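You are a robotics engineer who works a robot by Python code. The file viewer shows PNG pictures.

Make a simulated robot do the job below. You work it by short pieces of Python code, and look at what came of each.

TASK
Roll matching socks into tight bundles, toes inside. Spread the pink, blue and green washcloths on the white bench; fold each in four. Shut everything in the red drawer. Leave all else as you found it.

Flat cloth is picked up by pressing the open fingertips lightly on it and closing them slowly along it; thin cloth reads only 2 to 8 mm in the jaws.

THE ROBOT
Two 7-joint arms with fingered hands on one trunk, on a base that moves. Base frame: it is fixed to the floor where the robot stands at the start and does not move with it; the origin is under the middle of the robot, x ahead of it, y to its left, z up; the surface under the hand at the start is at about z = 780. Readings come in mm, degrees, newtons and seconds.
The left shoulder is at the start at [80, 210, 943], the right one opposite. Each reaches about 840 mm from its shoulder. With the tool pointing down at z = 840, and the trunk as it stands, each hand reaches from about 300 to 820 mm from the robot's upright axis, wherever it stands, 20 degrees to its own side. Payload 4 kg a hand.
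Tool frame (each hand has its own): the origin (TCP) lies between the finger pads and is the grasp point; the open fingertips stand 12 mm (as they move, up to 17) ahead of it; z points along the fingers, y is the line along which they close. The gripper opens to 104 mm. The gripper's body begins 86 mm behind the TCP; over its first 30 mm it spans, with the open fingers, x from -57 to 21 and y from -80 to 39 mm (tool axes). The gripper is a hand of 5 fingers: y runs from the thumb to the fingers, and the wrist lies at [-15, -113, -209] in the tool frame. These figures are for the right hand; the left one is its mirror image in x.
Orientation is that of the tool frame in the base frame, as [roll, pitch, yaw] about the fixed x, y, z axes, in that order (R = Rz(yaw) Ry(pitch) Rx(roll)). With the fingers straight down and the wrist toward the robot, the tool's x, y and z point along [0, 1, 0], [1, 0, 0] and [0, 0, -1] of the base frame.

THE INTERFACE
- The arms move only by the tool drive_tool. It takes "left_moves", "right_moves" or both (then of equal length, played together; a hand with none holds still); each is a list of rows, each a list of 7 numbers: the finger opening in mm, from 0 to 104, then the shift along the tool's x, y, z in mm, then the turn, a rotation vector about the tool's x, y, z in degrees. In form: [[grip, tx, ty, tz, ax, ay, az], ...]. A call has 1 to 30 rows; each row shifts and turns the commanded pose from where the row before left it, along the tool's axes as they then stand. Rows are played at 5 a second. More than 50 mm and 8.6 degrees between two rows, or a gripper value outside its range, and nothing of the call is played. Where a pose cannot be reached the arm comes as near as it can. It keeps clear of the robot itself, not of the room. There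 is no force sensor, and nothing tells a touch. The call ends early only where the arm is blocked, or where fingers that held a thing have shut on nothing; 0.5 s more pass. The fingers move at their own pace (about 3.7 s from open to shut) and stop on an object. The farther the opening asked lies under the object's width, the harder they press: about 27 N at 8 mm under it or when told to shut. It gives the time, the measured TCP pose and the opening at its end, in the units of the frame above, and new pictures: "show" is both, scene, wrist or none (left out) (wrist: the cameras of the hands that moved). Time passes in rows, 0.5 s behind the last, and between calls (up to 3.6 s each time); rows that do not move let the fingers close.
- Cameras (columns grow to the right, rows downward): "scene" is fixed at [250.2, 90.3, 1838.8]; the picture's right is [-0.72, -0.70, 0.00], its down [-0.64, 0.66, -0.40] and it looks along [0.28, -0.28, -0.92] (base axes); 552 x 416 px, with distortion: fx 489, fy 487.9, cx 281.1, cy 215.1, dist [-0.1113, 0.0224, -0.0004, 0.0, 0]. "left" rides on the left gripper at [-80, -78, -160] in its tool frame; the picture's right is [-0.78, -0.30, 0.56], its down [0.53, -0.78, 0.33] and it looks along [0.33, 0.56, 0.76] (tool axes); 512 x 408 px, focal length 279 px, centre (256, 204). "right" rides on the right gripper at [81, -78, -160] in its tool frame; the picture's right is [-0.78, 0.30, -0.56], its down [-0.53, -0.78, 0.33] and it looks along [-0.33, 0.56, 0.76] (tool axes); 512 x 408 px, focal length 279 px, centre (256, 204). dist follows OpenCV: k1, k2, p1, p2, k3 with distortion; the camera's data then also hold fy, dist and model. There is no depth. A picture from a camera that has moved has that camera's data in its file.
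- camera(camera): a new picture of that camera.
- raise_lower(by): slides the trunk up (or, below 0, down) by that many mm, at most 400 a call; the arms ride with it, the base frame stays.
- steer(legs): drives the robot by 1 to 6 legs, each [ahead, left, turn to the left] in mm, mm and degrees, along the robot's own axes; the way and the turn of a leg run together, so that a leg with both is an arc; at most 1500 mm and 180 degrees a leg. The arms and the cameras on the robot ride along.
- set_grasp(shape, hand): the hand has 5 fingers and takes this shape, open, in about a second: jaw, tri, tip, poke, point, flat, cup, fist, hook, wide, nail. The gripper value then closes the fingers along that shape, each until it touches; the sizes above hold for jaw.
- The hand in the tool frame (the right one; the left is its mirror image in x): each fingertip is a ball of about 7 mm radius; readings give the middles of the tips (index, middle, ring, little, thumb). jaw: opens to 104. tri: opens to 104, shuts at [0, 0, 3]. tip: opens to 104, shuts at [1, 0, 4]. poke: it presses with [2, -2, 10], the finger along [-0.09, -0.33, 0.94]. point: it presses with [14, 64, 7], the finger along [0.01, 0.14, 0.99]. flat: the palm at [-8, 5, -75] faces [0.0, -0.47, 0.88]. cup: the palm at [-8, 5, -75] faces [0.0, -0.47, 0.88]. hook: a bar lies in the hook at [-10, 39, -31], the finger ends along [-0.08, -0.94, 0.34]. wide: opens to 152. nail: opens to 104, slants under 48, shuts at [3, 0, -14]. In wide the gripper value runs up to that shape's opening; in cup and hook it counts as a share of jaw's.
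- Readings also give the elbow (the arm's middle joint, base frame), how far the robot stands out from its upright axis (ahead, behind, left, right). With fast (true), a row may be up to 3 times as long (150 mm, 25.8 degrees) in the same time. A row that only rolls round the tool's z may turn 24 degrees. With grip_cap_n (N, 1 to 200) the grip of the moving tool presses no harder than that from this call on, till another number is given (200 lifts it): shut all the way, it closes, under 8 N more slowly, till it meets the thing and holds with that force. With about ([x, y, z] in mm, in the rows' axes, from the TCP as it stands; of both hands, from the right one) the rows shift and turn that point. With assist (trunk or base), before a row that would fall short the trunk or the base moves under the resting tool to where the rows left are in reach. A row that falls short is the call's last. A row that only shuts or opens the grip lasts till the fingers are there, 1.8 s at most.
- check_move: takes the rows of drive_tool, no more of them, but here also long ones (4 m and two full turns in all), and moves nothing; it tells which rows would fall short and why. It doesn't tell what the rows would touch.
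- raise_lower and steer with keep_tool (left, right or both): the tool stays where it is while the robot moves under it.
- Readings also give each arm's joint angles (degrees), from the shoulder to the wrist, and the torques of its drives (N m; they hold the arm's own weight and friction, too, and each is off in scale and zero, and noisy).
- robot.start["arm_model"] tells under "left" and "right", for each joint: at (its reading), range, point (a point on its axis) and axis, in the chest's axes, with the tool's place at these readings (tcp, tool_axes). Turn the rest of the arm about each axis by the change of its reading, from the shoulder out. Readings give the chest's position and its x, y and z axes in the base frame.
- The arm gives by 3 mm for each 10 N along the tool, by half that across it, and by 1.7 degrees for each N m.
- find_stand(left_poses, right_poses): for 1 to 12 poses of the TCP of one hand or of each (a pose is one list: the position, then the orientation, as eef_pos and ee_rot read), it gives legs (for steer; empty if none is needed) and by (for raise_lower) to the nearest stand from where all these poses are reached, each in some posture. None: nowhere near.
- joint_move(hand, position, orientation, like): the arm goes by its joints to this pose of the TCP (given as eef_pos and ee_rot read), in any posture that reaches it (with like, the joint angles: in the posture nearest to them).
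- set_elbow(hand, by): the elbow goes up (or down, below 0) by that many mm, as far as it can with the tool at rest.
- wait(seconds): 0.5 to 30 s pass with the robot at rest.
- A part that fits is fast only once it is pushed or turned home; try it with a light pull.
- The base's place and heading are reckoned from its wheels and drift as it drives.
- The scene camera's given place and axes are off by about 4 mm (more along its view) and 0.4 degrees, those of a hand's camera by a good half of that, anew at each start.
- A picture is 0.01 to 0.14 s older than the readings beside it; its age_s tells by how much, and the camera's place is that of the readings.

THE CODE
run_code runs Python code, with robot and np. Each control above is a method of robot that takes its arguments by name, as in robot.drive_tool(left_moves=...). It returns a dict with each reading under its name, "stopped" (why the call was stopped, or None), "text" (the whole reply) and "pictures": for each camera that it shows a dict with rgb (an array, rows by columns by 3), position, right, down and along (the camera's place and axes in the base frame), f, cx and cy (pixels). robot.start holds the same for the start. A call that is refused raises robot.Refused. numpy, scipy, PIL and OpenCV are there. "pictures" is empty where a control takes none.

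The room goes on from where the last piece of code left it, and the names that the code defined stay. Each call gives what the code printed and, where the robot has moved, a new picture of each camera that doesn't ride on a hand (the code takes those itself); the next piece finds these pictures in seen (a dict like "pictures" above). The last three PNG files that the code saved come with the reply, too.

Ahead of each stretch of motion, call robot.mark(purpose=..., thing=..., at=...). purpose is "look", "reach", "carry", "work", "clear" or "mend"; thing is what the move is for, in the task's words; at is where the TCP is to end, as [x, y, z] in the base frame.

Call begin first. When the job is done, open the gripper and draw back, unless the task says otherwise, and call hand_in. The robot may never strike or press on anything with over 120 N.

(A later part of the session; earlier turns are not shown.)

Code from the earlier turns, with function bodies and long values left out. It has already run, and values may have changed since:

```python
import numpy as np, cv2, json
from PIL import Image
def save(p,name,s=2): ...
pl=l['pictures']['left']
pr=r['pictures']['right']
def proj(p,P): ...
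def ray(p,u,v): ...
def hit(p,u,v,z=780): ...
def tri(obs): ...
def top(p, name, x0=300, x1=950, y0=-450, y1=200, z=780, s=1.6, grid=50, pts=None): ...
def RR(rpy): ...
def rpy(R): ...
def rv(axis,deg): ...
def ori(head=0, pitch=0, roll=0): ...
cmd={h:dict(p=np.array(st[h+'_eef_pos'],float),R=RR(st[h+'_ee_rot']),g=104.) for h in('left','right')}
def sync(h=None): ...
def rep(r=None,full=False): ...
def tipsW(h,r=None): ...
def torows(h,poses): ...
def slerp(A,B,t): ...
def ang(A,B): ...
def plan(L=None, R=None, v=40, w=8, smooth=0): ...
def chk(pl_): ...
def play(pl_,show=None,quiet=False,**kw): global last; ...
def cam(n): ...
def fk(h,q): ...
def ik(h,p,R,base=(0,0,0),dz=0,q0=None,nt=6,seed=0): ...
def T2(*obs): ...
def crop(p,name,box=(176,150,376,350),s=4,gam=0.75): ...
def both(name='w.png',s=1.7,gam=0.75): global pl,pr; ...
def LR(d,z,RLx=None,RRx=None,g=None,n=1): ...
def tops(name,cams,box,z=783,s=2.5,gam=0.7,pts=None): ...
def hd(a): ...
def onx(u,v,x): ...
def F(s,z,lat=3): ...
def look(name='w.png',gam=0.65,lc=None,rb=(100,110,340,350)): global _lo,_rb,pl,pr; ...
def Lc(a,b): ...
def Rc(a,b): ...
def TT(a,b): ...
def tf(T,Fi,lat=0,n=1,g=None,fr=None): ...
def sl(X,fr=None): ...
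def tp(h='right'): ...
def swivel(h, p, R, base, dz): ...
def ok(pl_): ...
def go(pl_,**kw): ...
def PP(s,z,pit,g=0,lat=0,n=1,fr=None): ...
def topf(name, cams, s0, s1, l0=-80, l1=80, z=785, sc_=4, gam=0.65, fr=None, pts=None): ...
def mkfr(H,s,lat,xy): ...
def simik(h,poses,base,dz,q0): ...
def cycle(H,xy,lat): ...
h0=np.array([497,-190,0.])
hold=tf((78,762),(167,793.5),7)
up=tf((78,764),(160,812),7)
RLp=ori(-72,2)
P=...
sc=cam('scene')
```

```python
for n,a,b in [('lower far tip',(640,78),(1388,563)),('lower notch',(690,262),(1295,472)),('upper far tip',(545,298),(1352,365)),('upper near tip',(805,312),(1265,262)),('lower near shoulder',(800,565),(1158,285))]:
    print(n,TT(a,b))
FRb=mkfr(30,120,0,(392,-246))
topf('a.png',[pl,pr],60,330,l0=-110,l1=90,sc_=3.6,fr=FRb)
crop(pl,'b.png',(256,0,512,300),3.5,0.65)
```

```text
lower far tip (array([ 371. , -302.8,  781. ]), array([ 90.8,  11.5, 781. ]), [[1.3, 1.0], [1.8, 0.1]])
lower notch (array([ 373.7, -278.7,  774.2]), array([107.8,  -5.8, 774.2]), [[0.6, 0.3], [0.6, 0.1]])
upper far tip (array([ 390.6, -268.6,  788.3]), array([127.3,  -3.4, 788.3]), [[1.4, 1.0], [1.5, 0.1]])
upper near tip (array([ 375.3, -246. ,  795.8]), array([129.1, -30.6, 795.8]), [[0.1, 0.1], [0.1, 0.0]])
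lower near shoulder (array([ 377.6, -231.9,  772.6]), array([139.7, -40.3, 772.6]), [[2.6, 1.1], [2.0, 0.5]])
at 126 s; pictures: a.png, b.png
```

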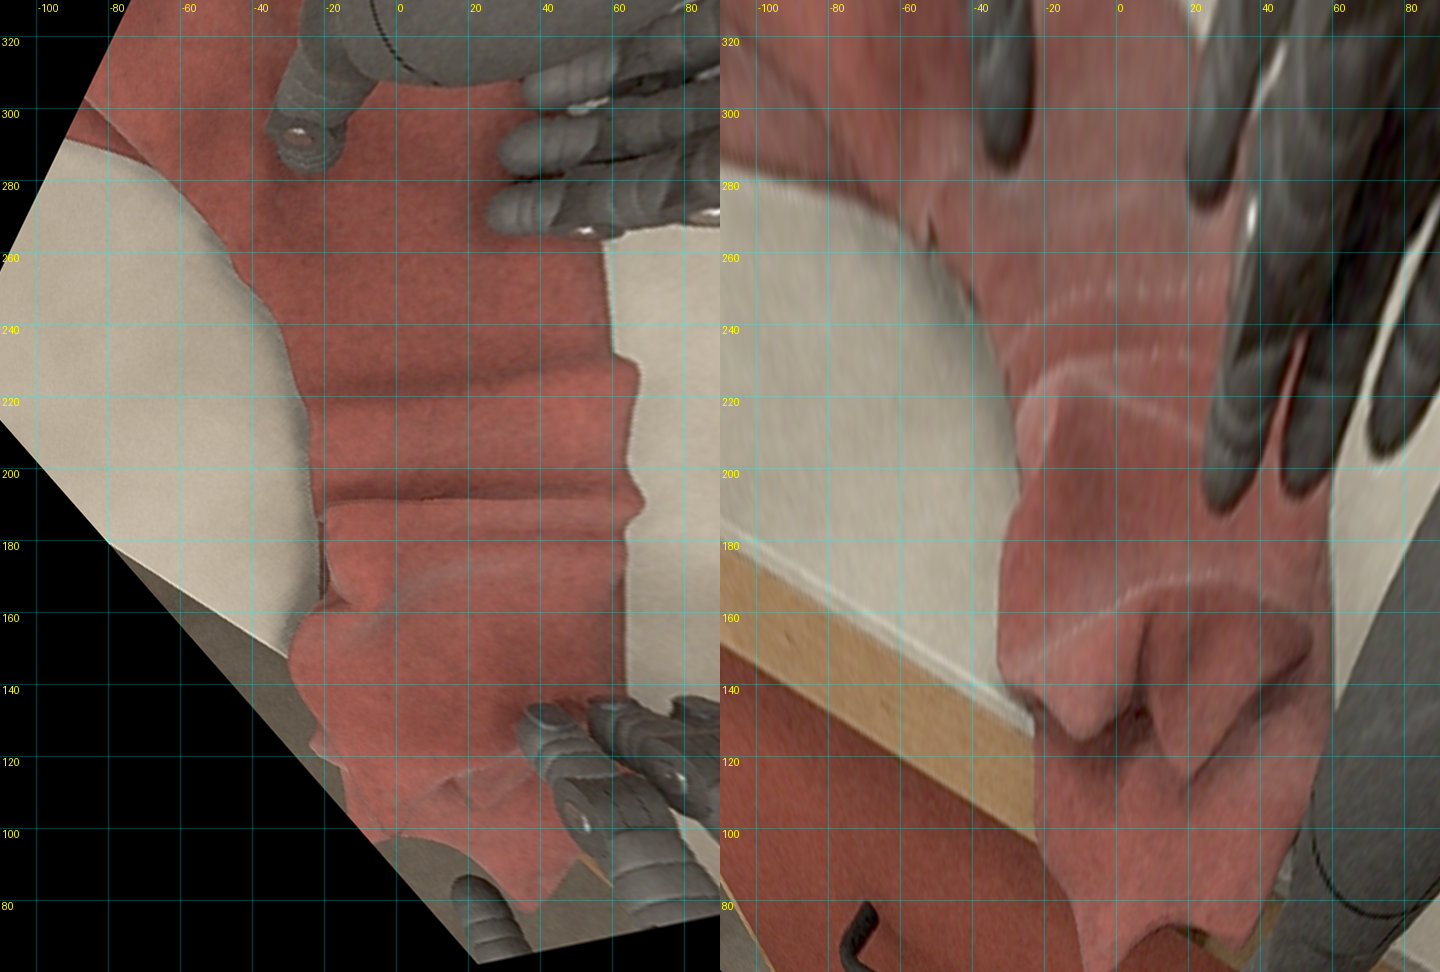

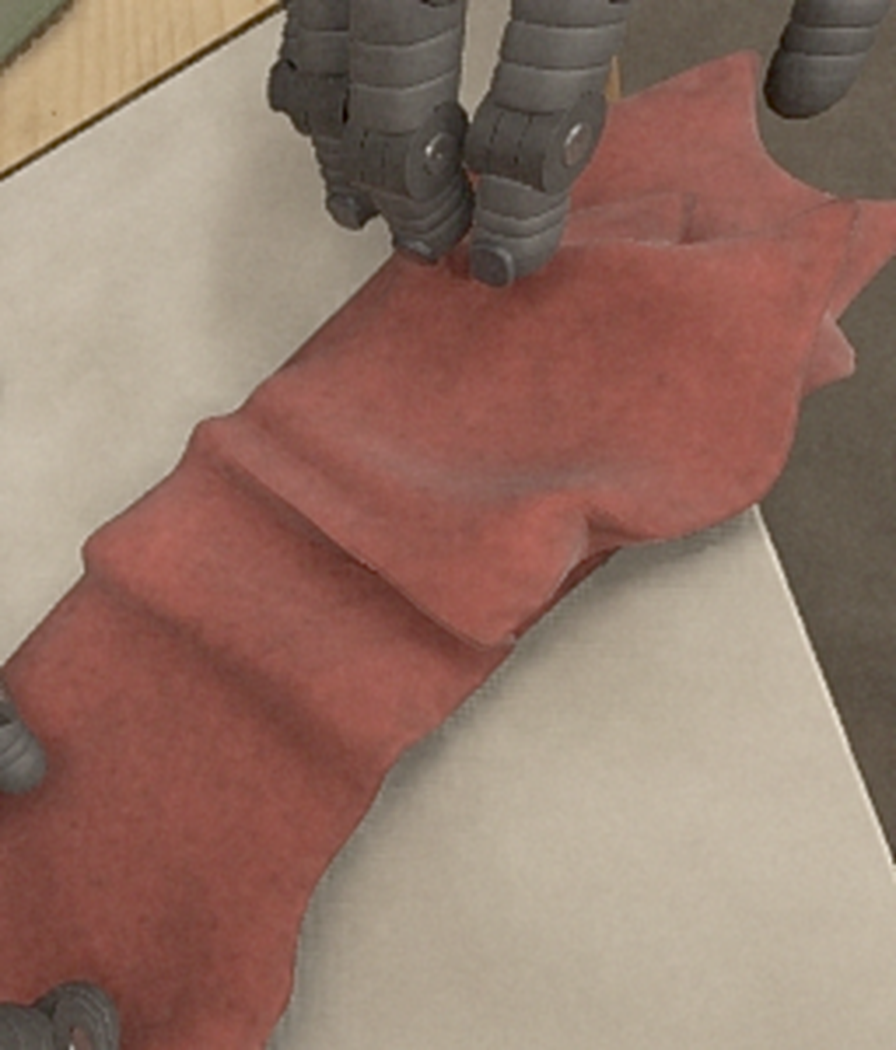

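```python
FR=FRb
robot.mark(purpose='work',thing='red socks, first turn of the roll',at=PP(125,797,0,lat=22)[0].tolist())
P=plan(R=[tf((72,754),(146,808),22,2),tf((101,756),(150,804),22,5),tf((101,776),(141,799),22,3),tf((105,790),(140,791.5),22,3)],w=7)
go(P); look(rb=(100,140,340,380))
```

```text
tips s,lat,z (idx,mid,ring,lit,th): [[136.3, 15.4, 791.9], [140.3, 33.2, 792.4], [136.7, 49.8, 795.8], [137.4, 64.5, 808.7], [105.8, 21.5, 790.4]] gap 19.1 err [-0.1 -0.1  0.7] q [43, 85, -86, 96, 77, -54, 13] elb [83.0, -549.0, 968.0] t 129.4
at 130 s; pictures: scene, w.png
```

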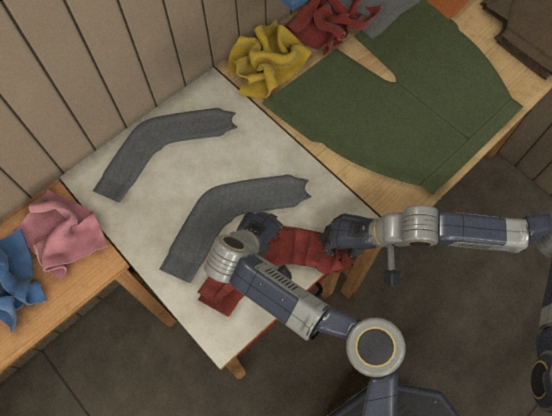

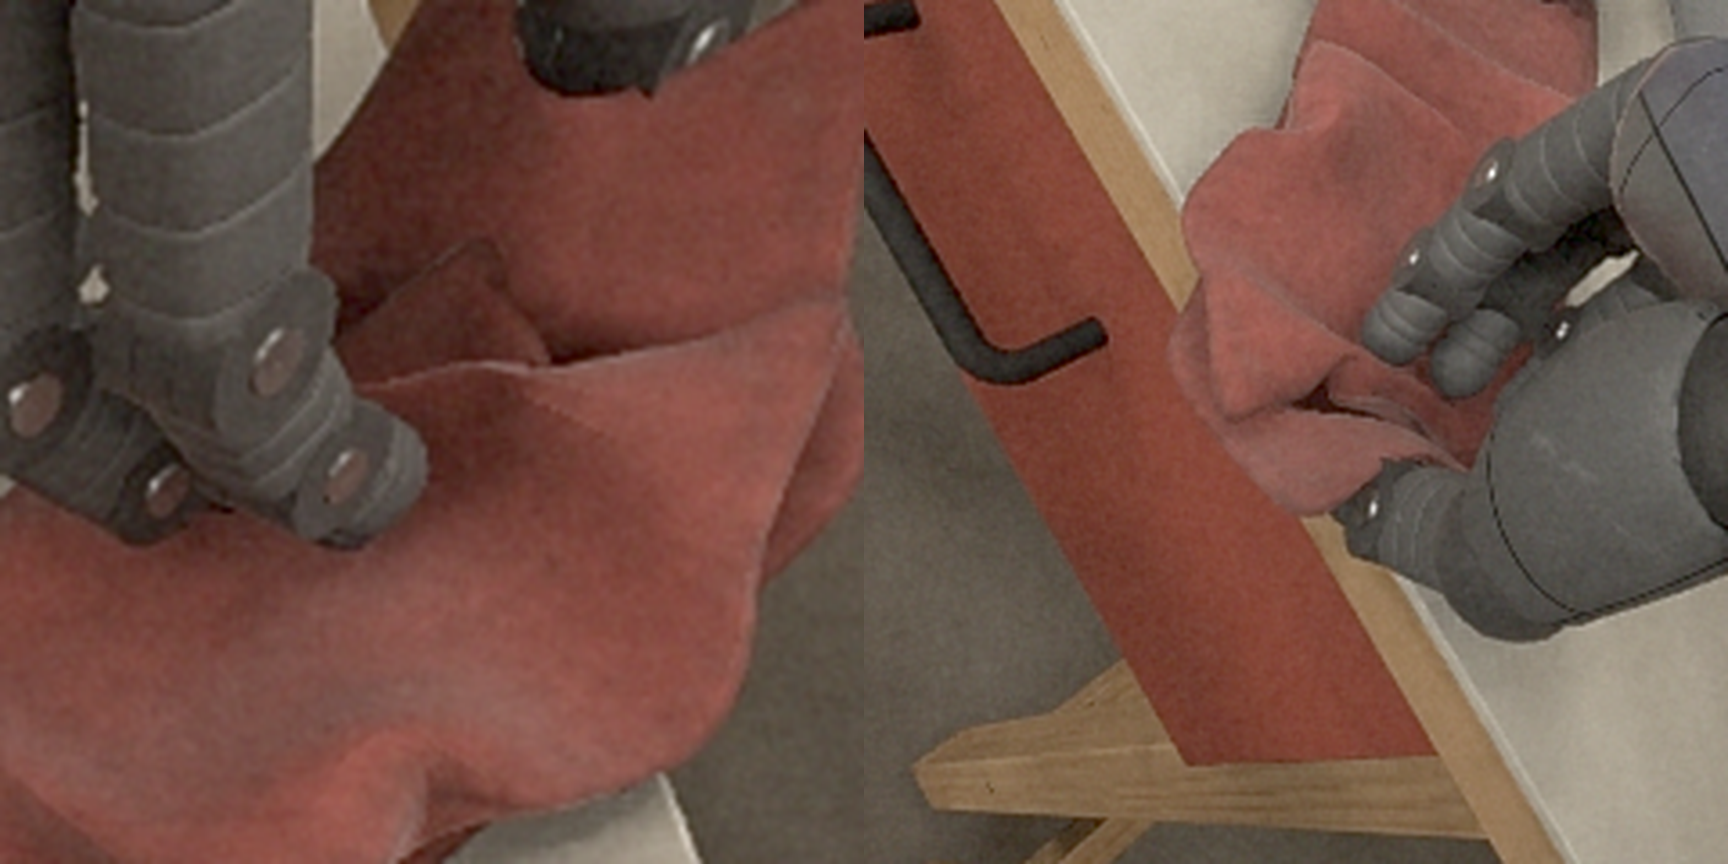

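```python
P=plan(R=[tf((112,793),(140,792),22,2),tf((119,795),(140,792.5),22,1,g=6),tf((124,796),(139,793.5),22,3,g=0)],w=7)
go(P); look(rb=(100,140,340,380)); crop(pl,'b.png',(256,0,512,300),3.5,0.65)
```

```text
tips s,lat,z (idx,mid,ring,lit,th): [[136.5, 14.6, 792.3], [135.6, 32.6, 792.8], [131.2, 47.8, 797.6], [134.8, 64.1, 809.8], [120.9, 22.1, 793.8]] gap 0.0 err [0.1 0.5 0.2] q [36, 89, -85, 87, 83, -62, 11] elb [117.0, -527.0, 989.0] t 131.6
at 132 s; pictures: scene, w.png, b.png
```

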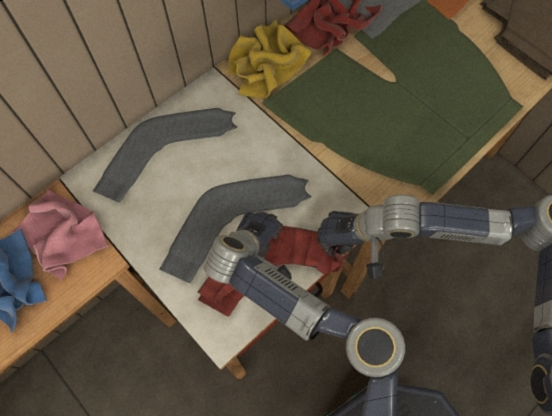

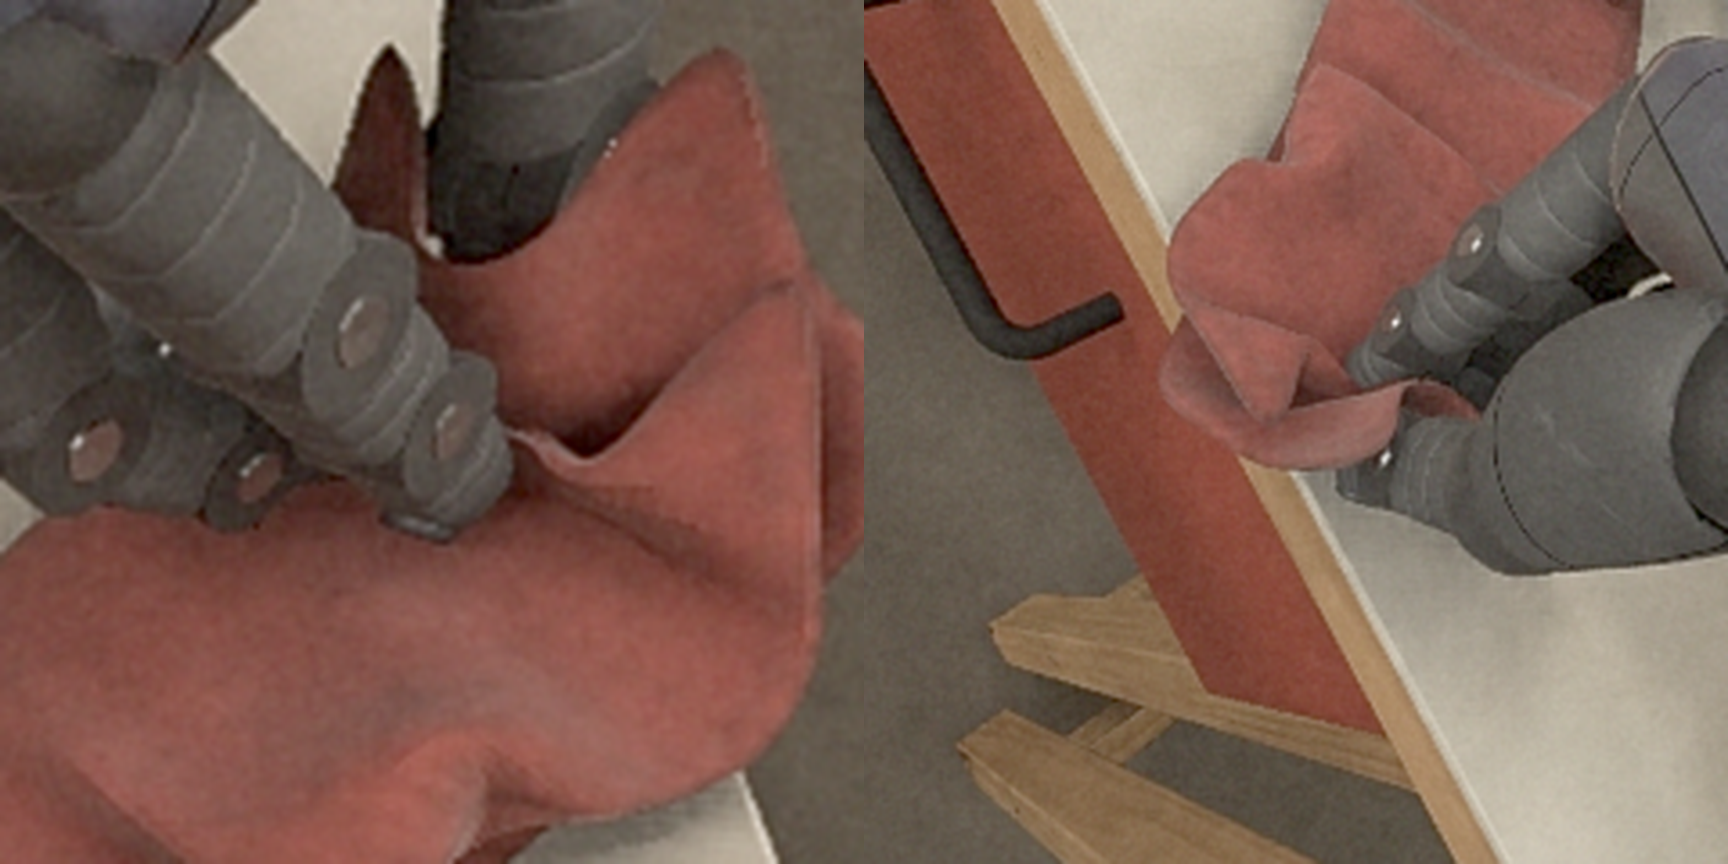

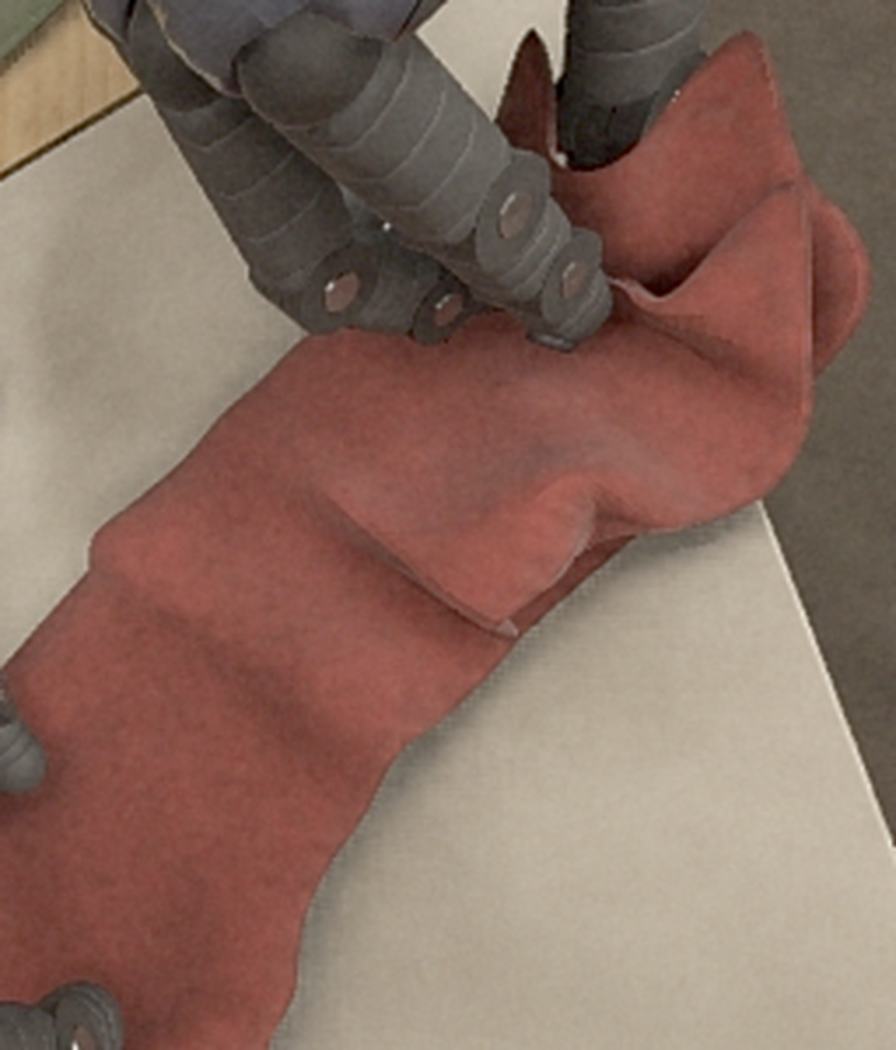

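```python
robot.mark(purpose='work',thing='red socks, first turn of the roll',at=PP(137,808,0,lat=22)[0].tolist())
pL=cmd['left']['p'].copy()
Lw=[(pL+[0,0,30],None,42),([470,-60,870],ori(-45,15),42),([390,-30,870],ori(-5,30),42),PP(60,820,42,42,lat=-130),PP(60,800,45,42,lat=-90),PP(62,790,45,42,lat=-60)]
Rw=[PP(128,800,-5,lat=22),PP(84,803,-10,lat=22),PP(86,812,-20,lat=22),PP(108,816,-35,lat=22),PP(126,813,-45,lat=22),PP(138,807,-50,lat=22)]
P=plan(L=Lw,R=Rw,w=8); print(len(P['left']))
go(P); both()
```

```text
19
  tips s,lat,z (idx,mid,ring,lit,th): [[83.8, -51.9, 807.5], [84.4, -69.4, 808.5], [80.9, -85.9, 811.2], [73.4, -100.9, 820.9], [42.5, -57.7, 769.3]] gap 43.2 err [ 0.2 -1.9  1.4] q [-82, 42, 27, 69, -102, -100, 75] elb [-7.0, -67.0, 758.0] t 137.9
  tips s,lat,z (idx,mid,ring,lit,th): [[137.1, 15.2, 800.0], [137.7, 35.6, 801.8], [137.3, 48.4, 807.6], [148.7, 64.8, 814.6], [129.4, 23.7, 810.6]] gap 0.0 err [ 0.4 -0.   0.3] q [-6, 95, -95, 25, 94, -105, -11] elb [223.0, -342.0, 1022.0] t 137.9
at 138 s; pictures: scene, w.png
```

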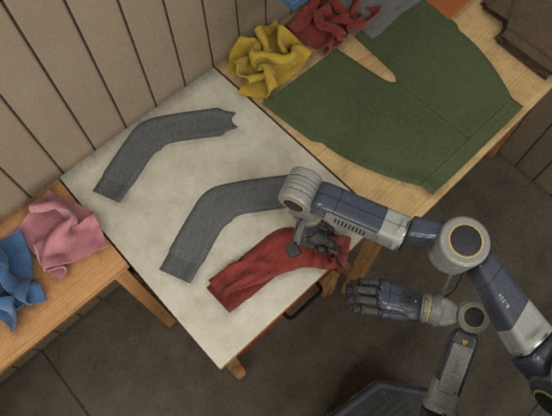

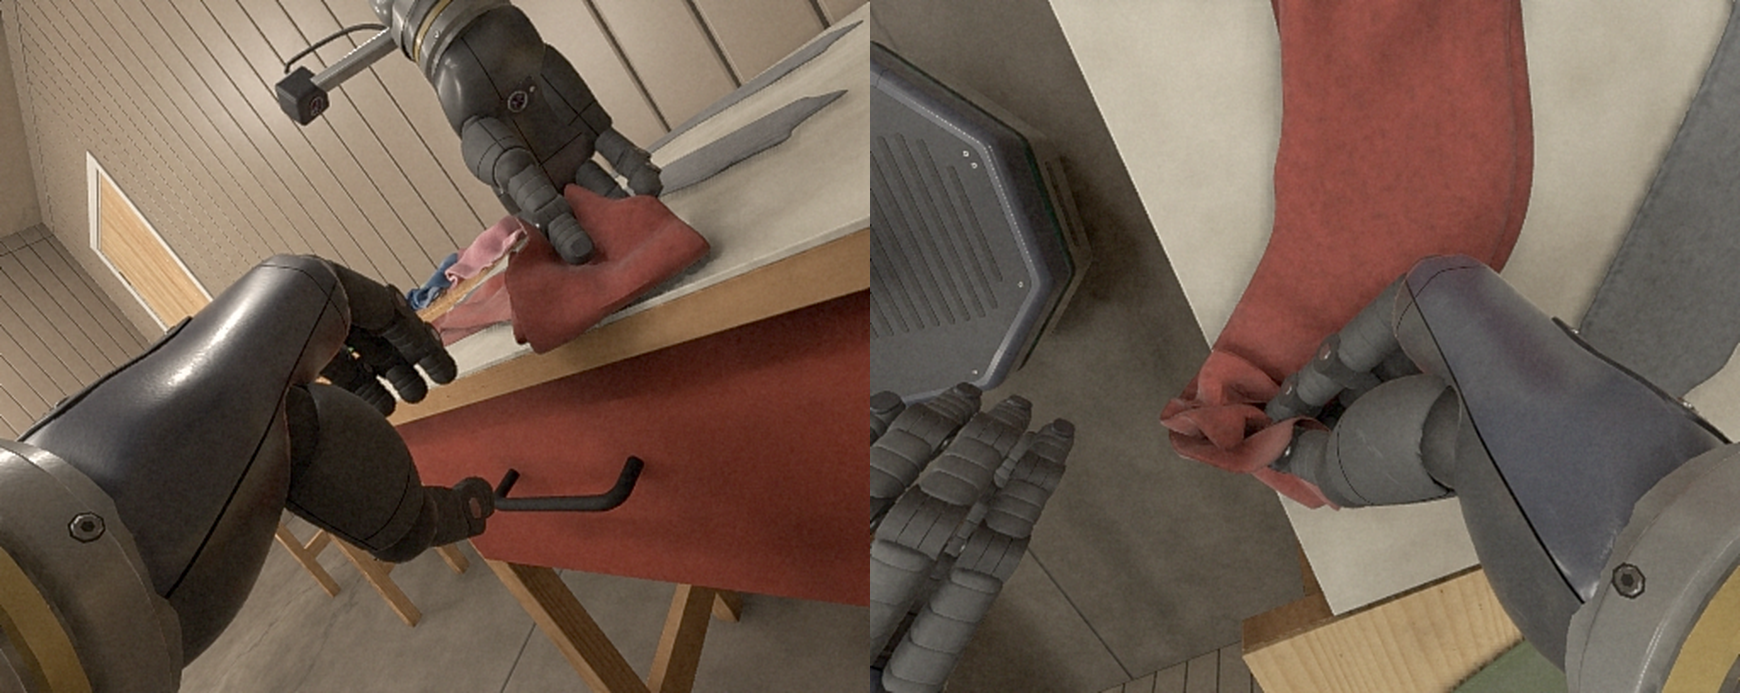

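```python
cmd['left']['p']+=[0.2,-1.9,1.2]
def look2(X,name='w.png',gam=0.62,mm=170,fresh=True):
    global pl,pr,_c
    if fresh: pl=cam('left'); pr=cam('right')
    _c=[]; im=Image.new('RGB',(1728,864))
    for k,p in enumerate((pl,pr)):
        uu,vv=proj(p,X); dist=(np.asarray(X)-p['position'])@p['along']; hw=int(np.clip(mm/2*p['f']/max(dist,50),50,200))
        uu=int(np.clip(uu,hw,512-hw)); vv=int(np.clip(vv,hw,408-hw)); s=864/(2*hw)
        _c.append((uu-hw,vv-hw,s)); im.paste(crop(p,None,(uu-hw,vv-hw,uu+hw,vv+hw),s,gam),(864*k,0))
    im.save(name)
def Lc(a,b): x,y,s=_c[0]; return (x+a/s-.5,y+b/s-.5)
def Rc(a,b): x,y,s=_c[1]; return (x+(a-864)/s-.5,y+b/s-.5)
def TT(a,b):
    X,e=tri([(pl,*Lc(*a)),(pr,*Rc(*b))]); return np.round(sl(X)),np.round(np.abs(e).max(),1)
def W(s,lat,z): return FR['N']+s*hd(FR['H'])+lat*hd(FR['H']-90)+[0,0,z]
look2(W(125,10,795))
```

```text
at 138 s; pictures: w.png
```

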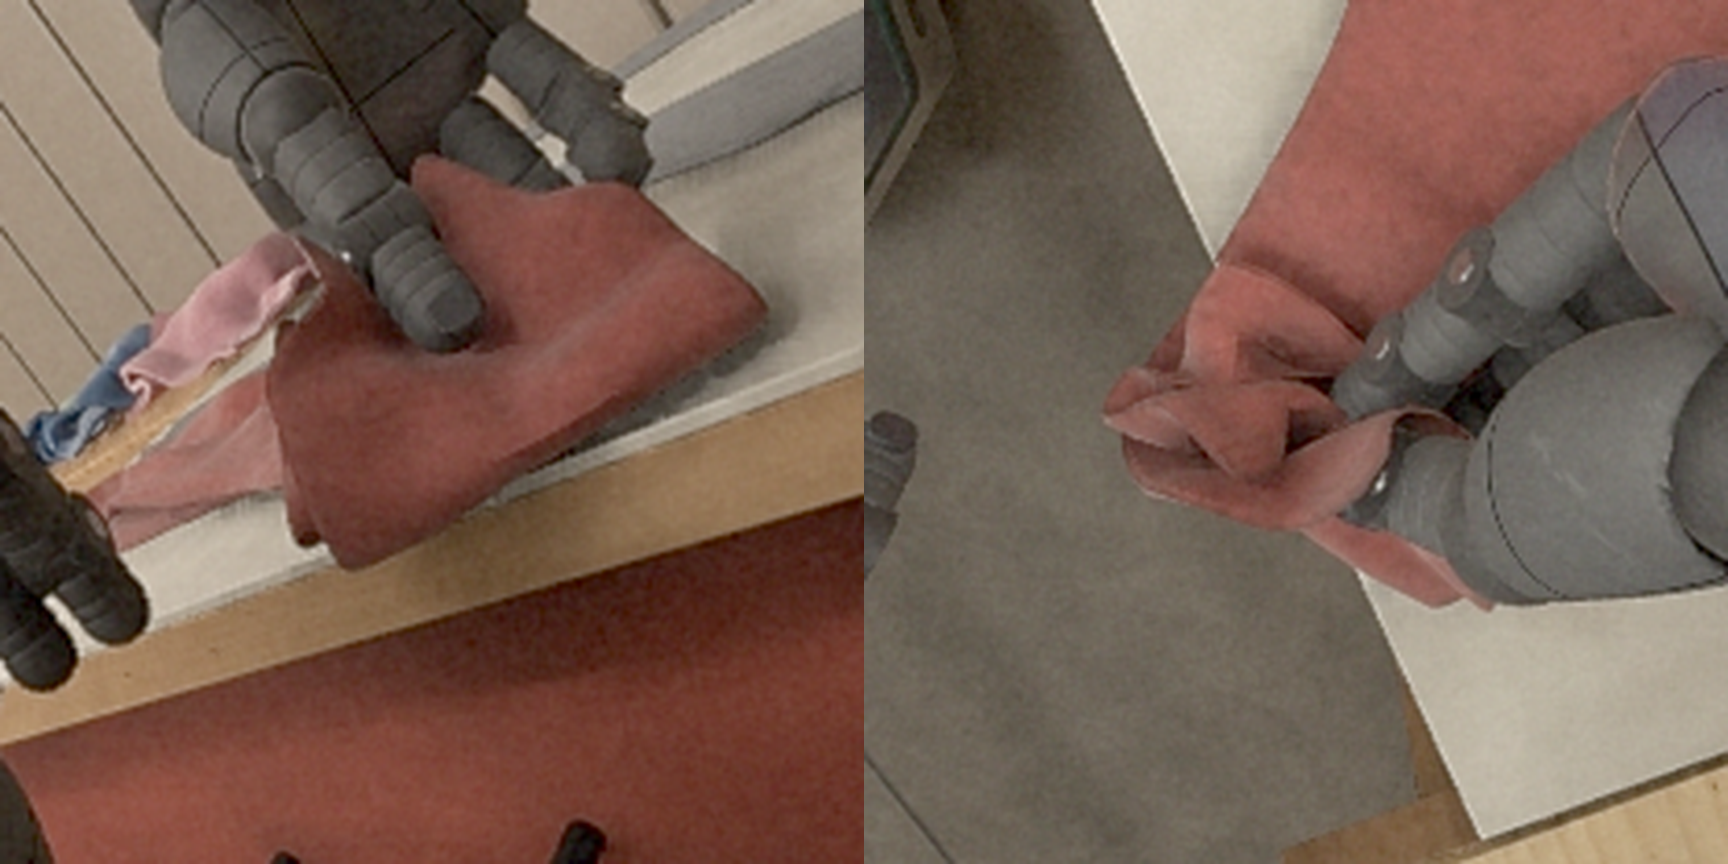

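```python
for n,a,b in [('near bottom',(345,568),(1128,460)),('near bottom b',(345,568),(1150,495)),('near shoulder',(268,375),(1165,497)),('near shoulder b',(280,325),(1220,512)),('far corner',(767,312),(1492,608)),('near tip',(290,235),(1320,525))]:
    print(n,TT(a,b))
def sect(p,uv,lat):
    d=ray(p,*uv); n=hd(FR['H']-90); t=(lat-(p['position']-FR['N'])@n)/(d@n); return np.round(sl(p['position']+t*d))
def onS(p,uv,s):
    d=ray(p,*uv); n=hd(FR['H']); t=(s-(p['position']-FR['N'])@n)/(d@n); return np.round(sl(p['position']+t*d))
def onZ(p,uv,z): return np.round(sl(hit(p,*uv,z)))
print('rear outline seen from above',[onZ(pr,Rc(*b),790) for b in [(1135,475),(1165,497),(1305,535),(1430,607)]])
print('bottom outline from behind',[onS(pl,Lc(*a),118) for a in [(345,568),(420,540),(560,452),(767,312)]])
print('top outline from behind',[onS(pl,Lc(*a),125) for a in [(268,375),(280,325),(440,350),(625,183)]])
```

```text
near bottom (array([ 99., -14., 790.]), np.float64(0.9))
near bottom b (array([ 95., -10., 792.]), np.float64(5.2))
near shoulder (array([118., -10., 824.]), np.float64(3.6))
near shoulder b (array([124.,  -4., 830.]), np.float64(3.3))
far corner (array([110.,  70., 788.]), np.float64(5.8))
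near tip (array([137.,   6., 842.]), np.float64(4.1))
rear outline seen from above [array([ 97., -10., 790.]), array([ 96.,  -2., 790.]), array([103.,  27., 790.]), array([103.,  61., 790.])]
bottom outline from behind [array([118., -18., 784.]), array([118.,  -3., 781.]), array([118.,  27., 781.]), array([118.,  68., 783.])]
top outline from behind [array([125.,  -9., 824.]), array([125.,  -2., 831.]), array([125.,  20., 809.]), array([125.,  61., 815.])]
at 138 s; pictures: none, as the robot has not moved
```

```python
robot.mark(purpose='reach',thing='red socks, back of the roll',at=W(112,2,795).tolist())
Lw=[tf((74,775),(97,814),1,2),tf((104,777),(122,811),1,3)]
Rw=[PP(143,807,-50,lat=22),PP(143,807,-50,lat=22)]
P=plan(L=Lw,R=Rw,w=8,v=25); print(len(P['left']))
go(P); look2(W(120,10,795))
```

```text
6
  tips s,lat,z (idx,mid,ring,lit,th): [[123.0, 6.8, 810.1], [123.8, -10.3, 811.6], [119.5, -26.3, 813.2], [109.8, -42.6, 820.1], [104.8, 1.3, 776.8]] gap 21.8 err [0.8 0.8 0.8] q [-68, 47, 21, 44, -116, -96, 90] elb [41.0, -86.0, 775.0] t 140.5
  tips s,lat,z (idx,mid,ring,lit,th): [[142.1, 14.9, 799.4], [142.6, 35.3, 801.2], [142.2, 48.0, 807.0], [153.6, 64.4, 814.0], [134.3, 23.3, 810.0]] gap 0.0 err [ 0.2  0.3 -0.3] q [-8, 95, -96, 23, 94, -105, -12] elb [225.0, -334.0, 1021.0] t 140.5
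at 141 s; pictures: scene, w.png
```

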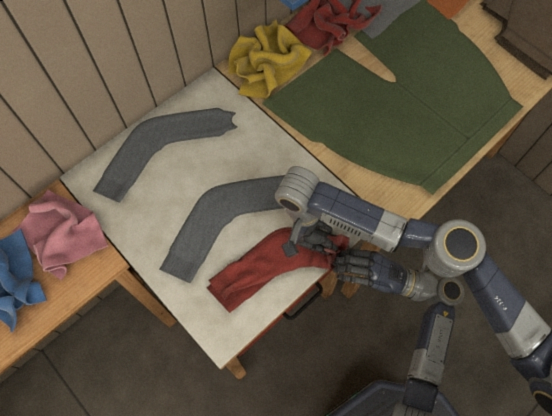

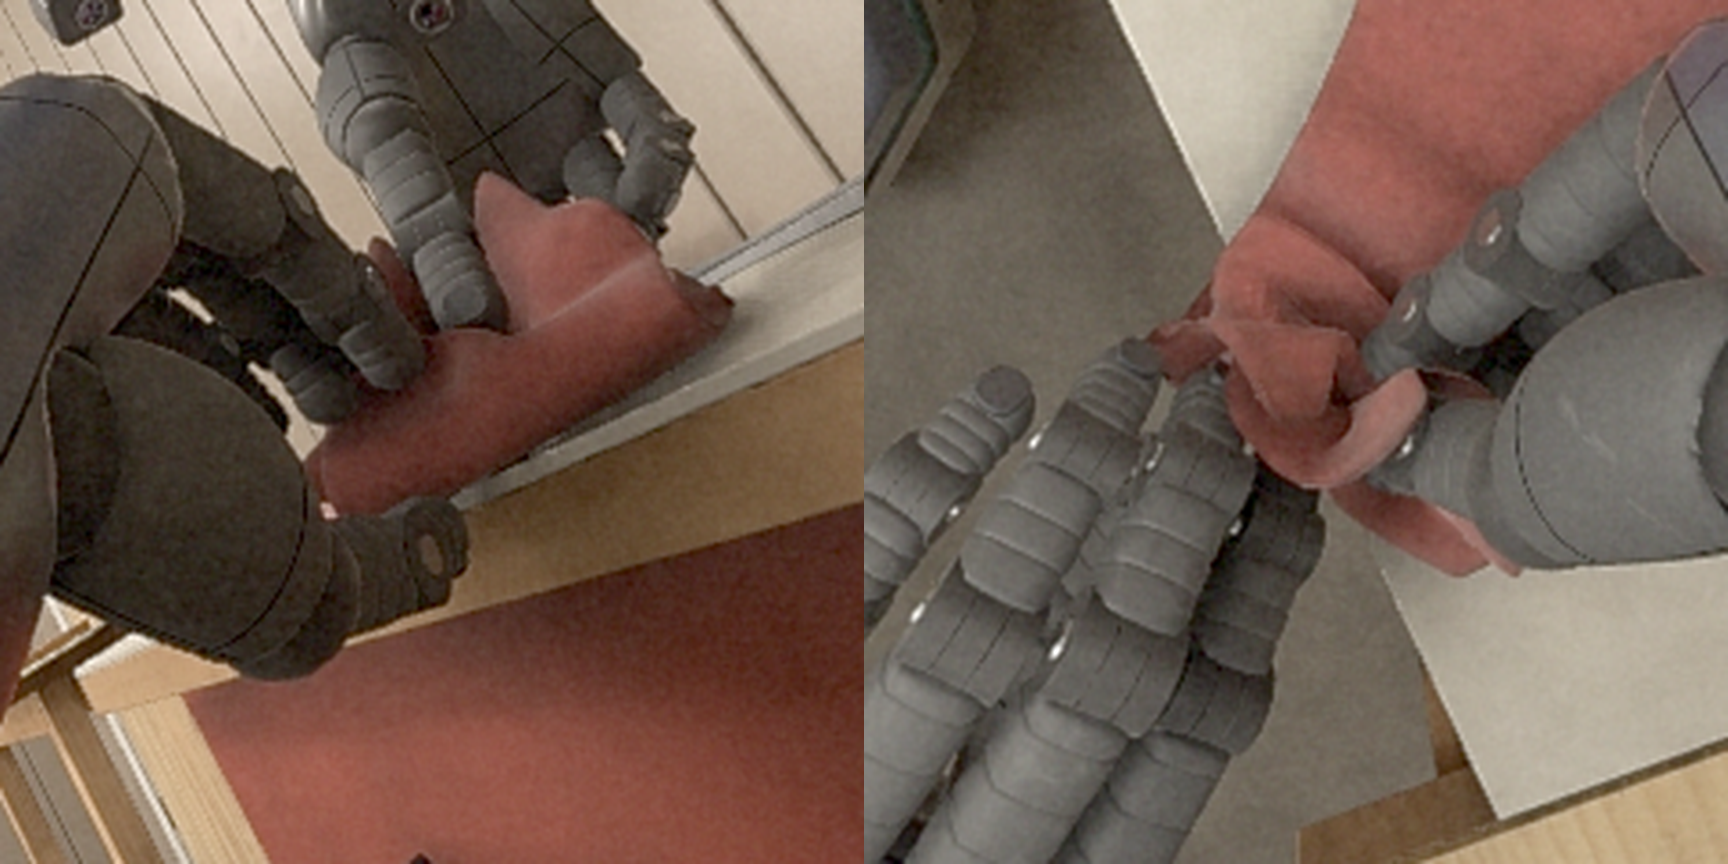

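```python
P=plan(L=[tf((111,778),(125,808),2,1),tf((114,785),(122,799),2,3,g=0),(None,None,0,2)],w=8,v=25)
go(P); look2(W(120,10,795))
```

```text
tips s,lat,z (idx,mid,ring,lit,th): [[122.8, 8.3, 796.5], [121.8, -10.2, 796.1], [115.2, -25.2, 792.7], [105.0, -40.3, 800.9], [115.3, 0.7, 782.4]] gap 0.0 err [0.  0.7 0.8] q [-68, 46, 21, 43, -117, -96, 91] elb [45.0, -84.0, 774.0] t 142.2
at 142 s; pictures: scene, w.png
```

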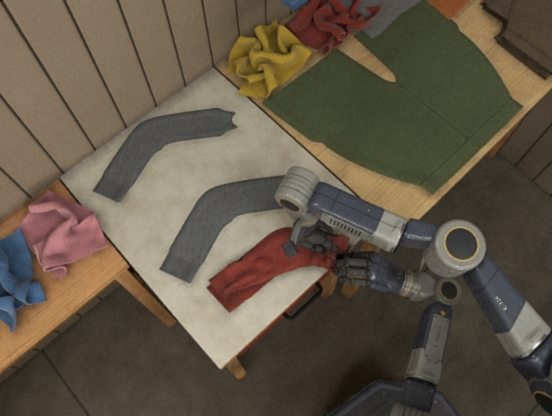

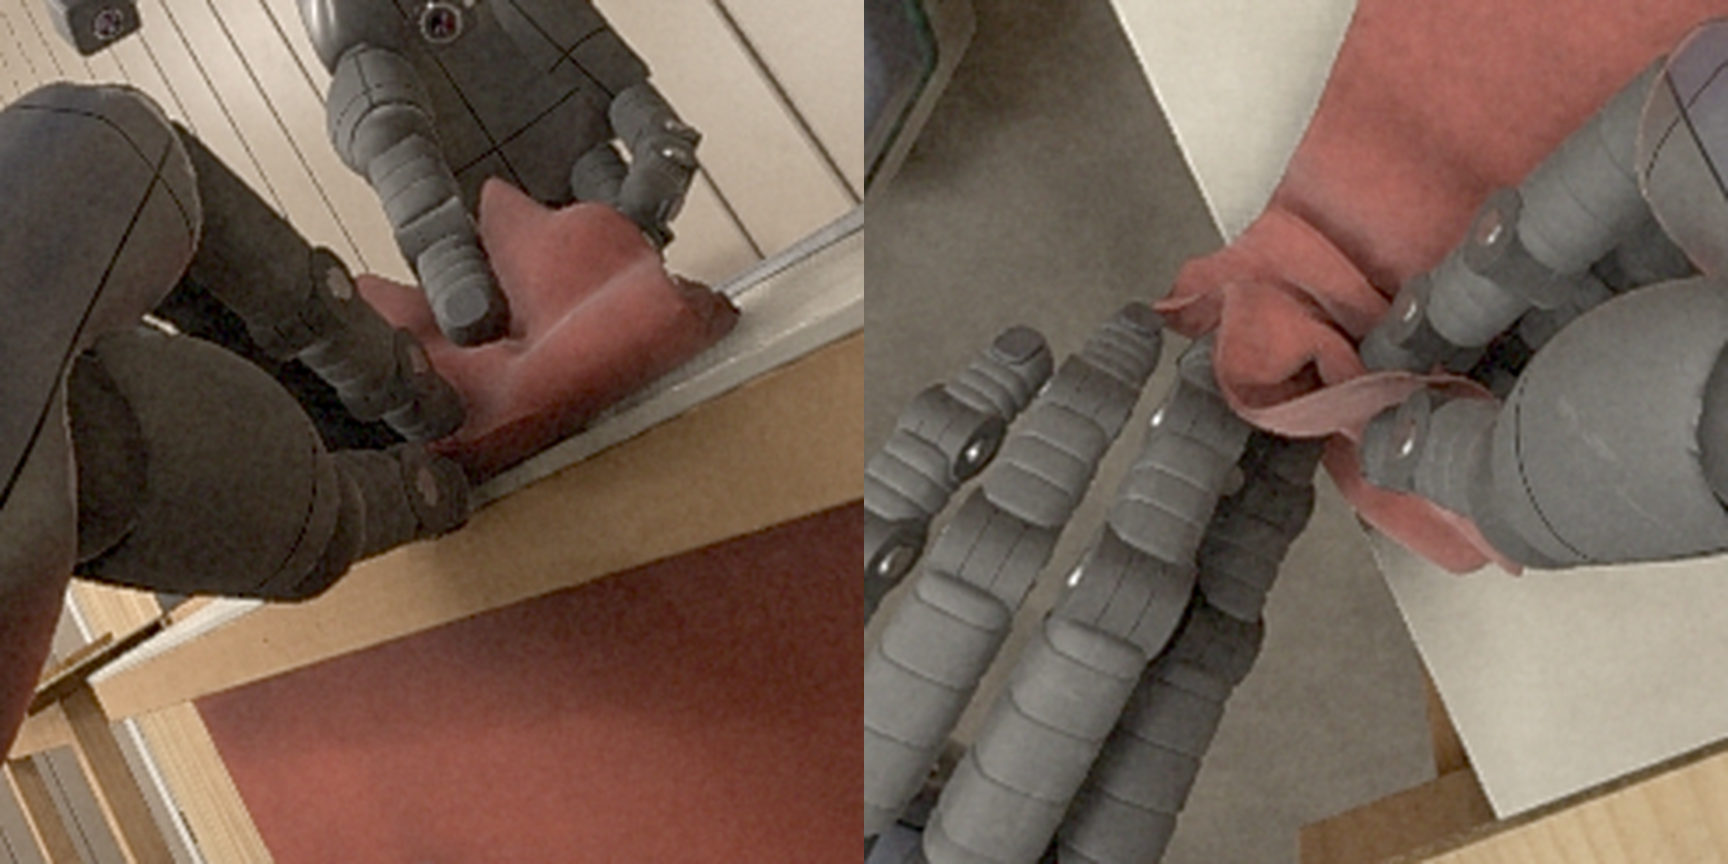

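```python
def body(h,p,R):
    sg=1 if h=='right' else -1
    S=[((0,0,0),12),((-20,15,-10),25),((-15,35,-45),35),((-15,5,-85),42),((0,-40,-60),18),((-15,-45,-120),42),((-15,-80,-165),42),((-15,-113,-209),52),((81,-78,-160),24),((50,-85,-168),14)]
    return [(np.asarray(p)+R@(np.array(c)*[sg,1,1]),r) for c,r in S]
def clear(P):
    n=len(next(iter(P.values()))); o=[]
    for i in range(n):
        B_=[body(h,*(P[h][i][:2] if h in P else (cmd[h]['p'],cmd[h]['R']))) for h in('left','right')]
        o.append(int(min(np.linalg.norm(a-b)-ra-rb for a,ra in B_[0] for b,rb in B_[1])))
    return o
stayL=(None,None,0)
Lw=[stayL,stayL,stayL,PP(100,799,46,lat=3),PP(60,807,20,lat=5),PP(47,814,0,lat=6),PP(66,821,-20,lat=6),PP(90,820,-38,lat=6),PP(114,811,-50,lat=6)]
Rw=[PP(146,810,-46,14,lat=22,n=2),PP(168,830,-30,26,lat=28),PP(175,850,-15,30,lat=100),PP(160,855,-5,34,lat=170),PP(120,855,10,38,lat=215),PP(70,850,28,42,lat=220),PP(40,835,40,42,lat=185),PP(30,815,45,42,lat=130),PP(35,797,45,42,lat=85)]
P=plan(L=Lw,R=Rw,w=8,v=45); print(len(P['left']),clear(P))
robot.mark(purpose='work',thing='red socks, second turn of the roll',at=W(114,6,811).tolist())
go(P); look2(W(100,25,795))
```

```text
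24 [14, 15, 25, 37, 66, 95, 108, 124, 130, 121, 116, 97, 70, 27, 3, 22, 56, 83, 92, 94, 99, 105, 95, 87]
  tips s,lat,z (idx,mid,ring,lit,th): [[111.0, 11.4, 815.8], [113.7, -5.9, 799.8], [113.8, -21.0, 812.4], [125.6, -36.1, 818.1], [116.1, 2.8, 808.9]] gap 0.0 err [0.7 0.9 0.7] q [-43, 86, 68, 43, -61, -111, 48] elb [168.9, -138.0, 967.0] t 148.3
  tips s,lat,z (idx,mid,ring,lit,th): [[57.9, 79.7, 814.7], [57.5, 96.1, 813.9], [55.7, 113.4, 816.7], [47.8, 128.2, 826.9], [16.0, 85.0, 774.4]] gap 41.8 err [ 0.4 -0.2  0.2] q [84, 40, -80, 104, 97, -43, -53] elb [-111.0, -479.0, 762.0] t 148.3
at 148 s; pictures: scene, w.png
```

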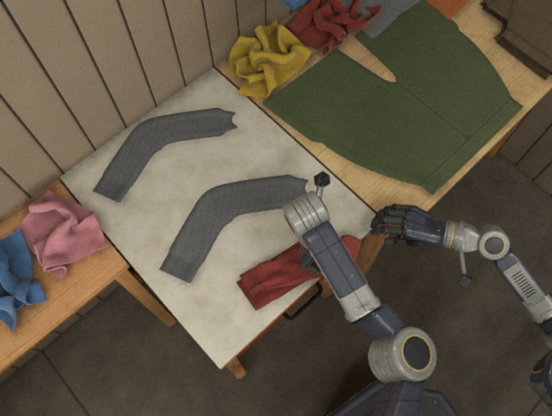

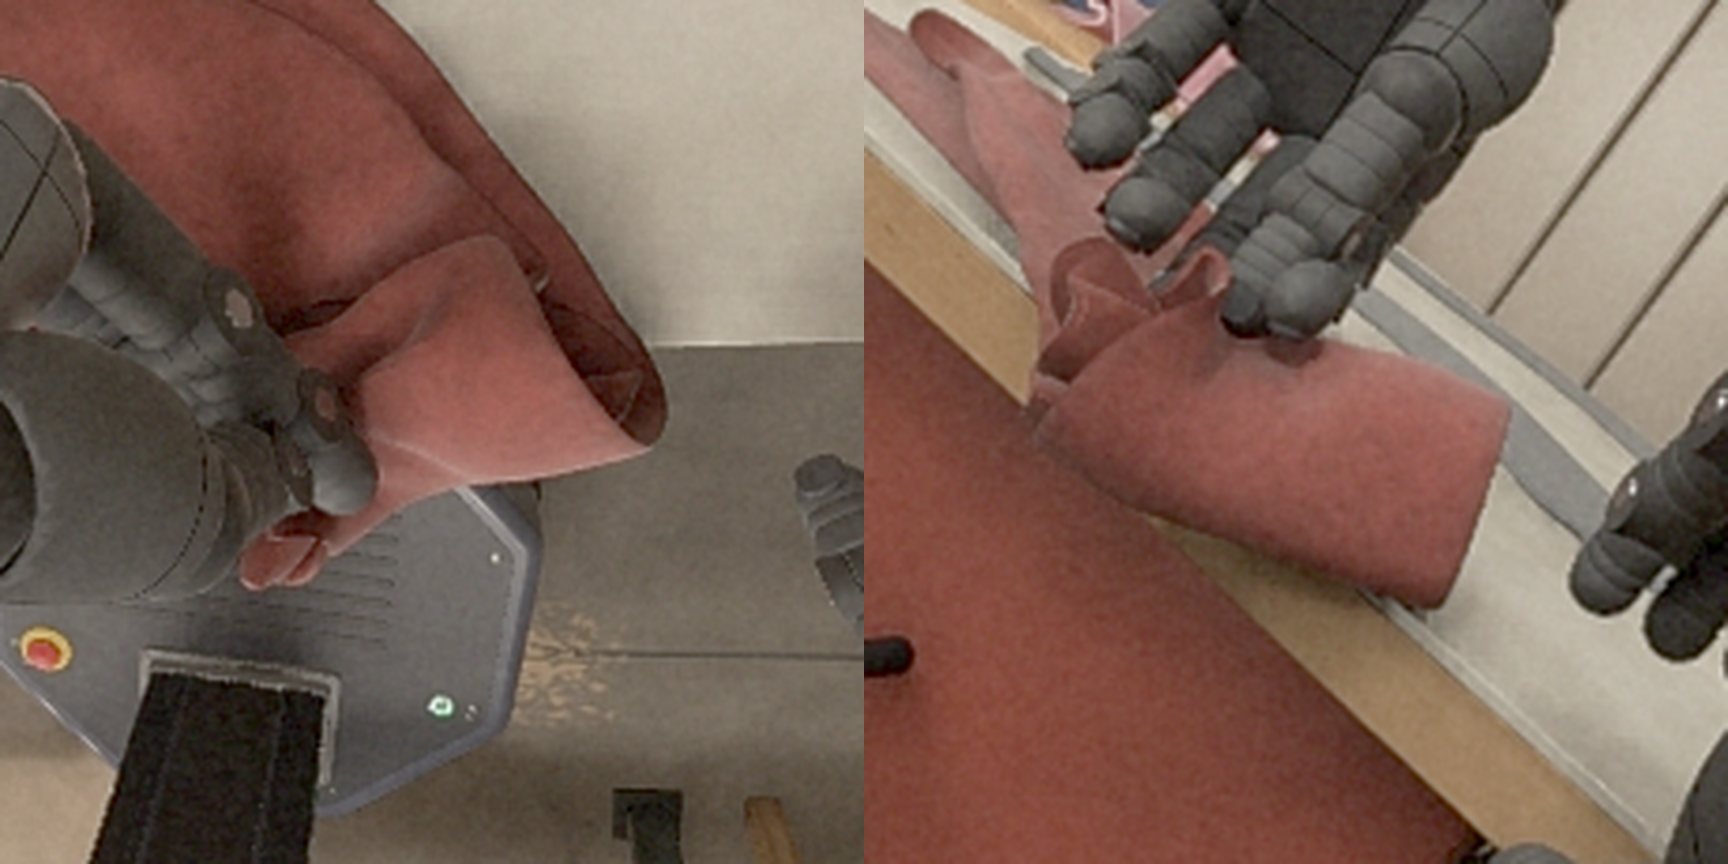

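```python
for n,a,b in [('rear top',(648,450),(1508,405)),('rear mid',(662,425),(1480,500)),('rear bottom',(660,370),(1440,605))]:
    print(n,TT(a,b))
for lat in (50,56,62): print(lat,[sect(pl,Lc(*a),lat) for a in [(600,280),(650,350),(667,400),(648,450),(590,390),(545,320),(500,238),(545,283),(640,375)]])
print('rear outline from above',[onZ(pl,Lc(*a),800) for a in [(648,452),(470,485),(330,550),(250,585)]])
print('bottom from behind',[onS(pr,Rc(*b),100) for b in [(1035,440),(1140,510),(1300,565),(1440,605)]])
print('top from behind',[onS(pr,Rc(*b),105) for b in [(1200,255),(1320,340),(1420,360),(1508,405)]])
sc=cam('scene'); tops('a.png',[pl,sc],(300,700,-400,80),s=1.8)
```

```text
rear top (array([ 94.,  57., 824.]), np.float64(6.8))
rear mid (array([ 86.,  61., 807.]), np.float64(4.0))
rear bottom (array([ 84.,  65., 786.]), np.float64(2.0))
50 [array([ 33.,  50., 620.]), array([  0.,  50., 621.]), array([  7.,  50., 668.]), array([ 49.,  50., 755.]), array([ 78.,  50., 769.]), array([ 94.,  50., 761.]), array([109.,  50., 744.]), array([ 88.,  50., 729.]), array([ 29.,  50., 686.])]
56 [array([ 59.,  56., 678.]), array([ 31.,  56., 680.]), array([ 37.,  56., 719.]), array([ 72.,  56., 791.]), array([ 96.,  56., 803.]), array([109.,  56., 797.]), array([122.,  56., 782.]), array([104.,  56., 770.]), array([ 55.,  56., 733.])]
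62 [array([ 84.,  62., 737.]), array([ 62.,  62., 738.]), array([ 67.,  62., 769.]), array([ 95.,  62., 828.]), array([114.,  62., 837.]), array([125.,  62., 832.]), array([135.,  62., 820.]), array([121.,  62., 810.]), array([ 82.,  62., 781.])]
rear outline from above [array([ 77.,  57., 800.]), array([ 89.,  26., 800.]), array([ 92.,  -6., 800.]), array([ 94., -26., 800.])]
bottom from behind [array([100., -14., 767.]), array([100.,   8., 765.]), array([100.,  39., 772.]), array([100.,  68., 781.])]
top from behind [array([105.,  -9., 813.]), array([105.,  18., 812.]), array([105.,  36., 820.]), array([105.,  55., 823.])]
at 148 s; pictures: a.png
```

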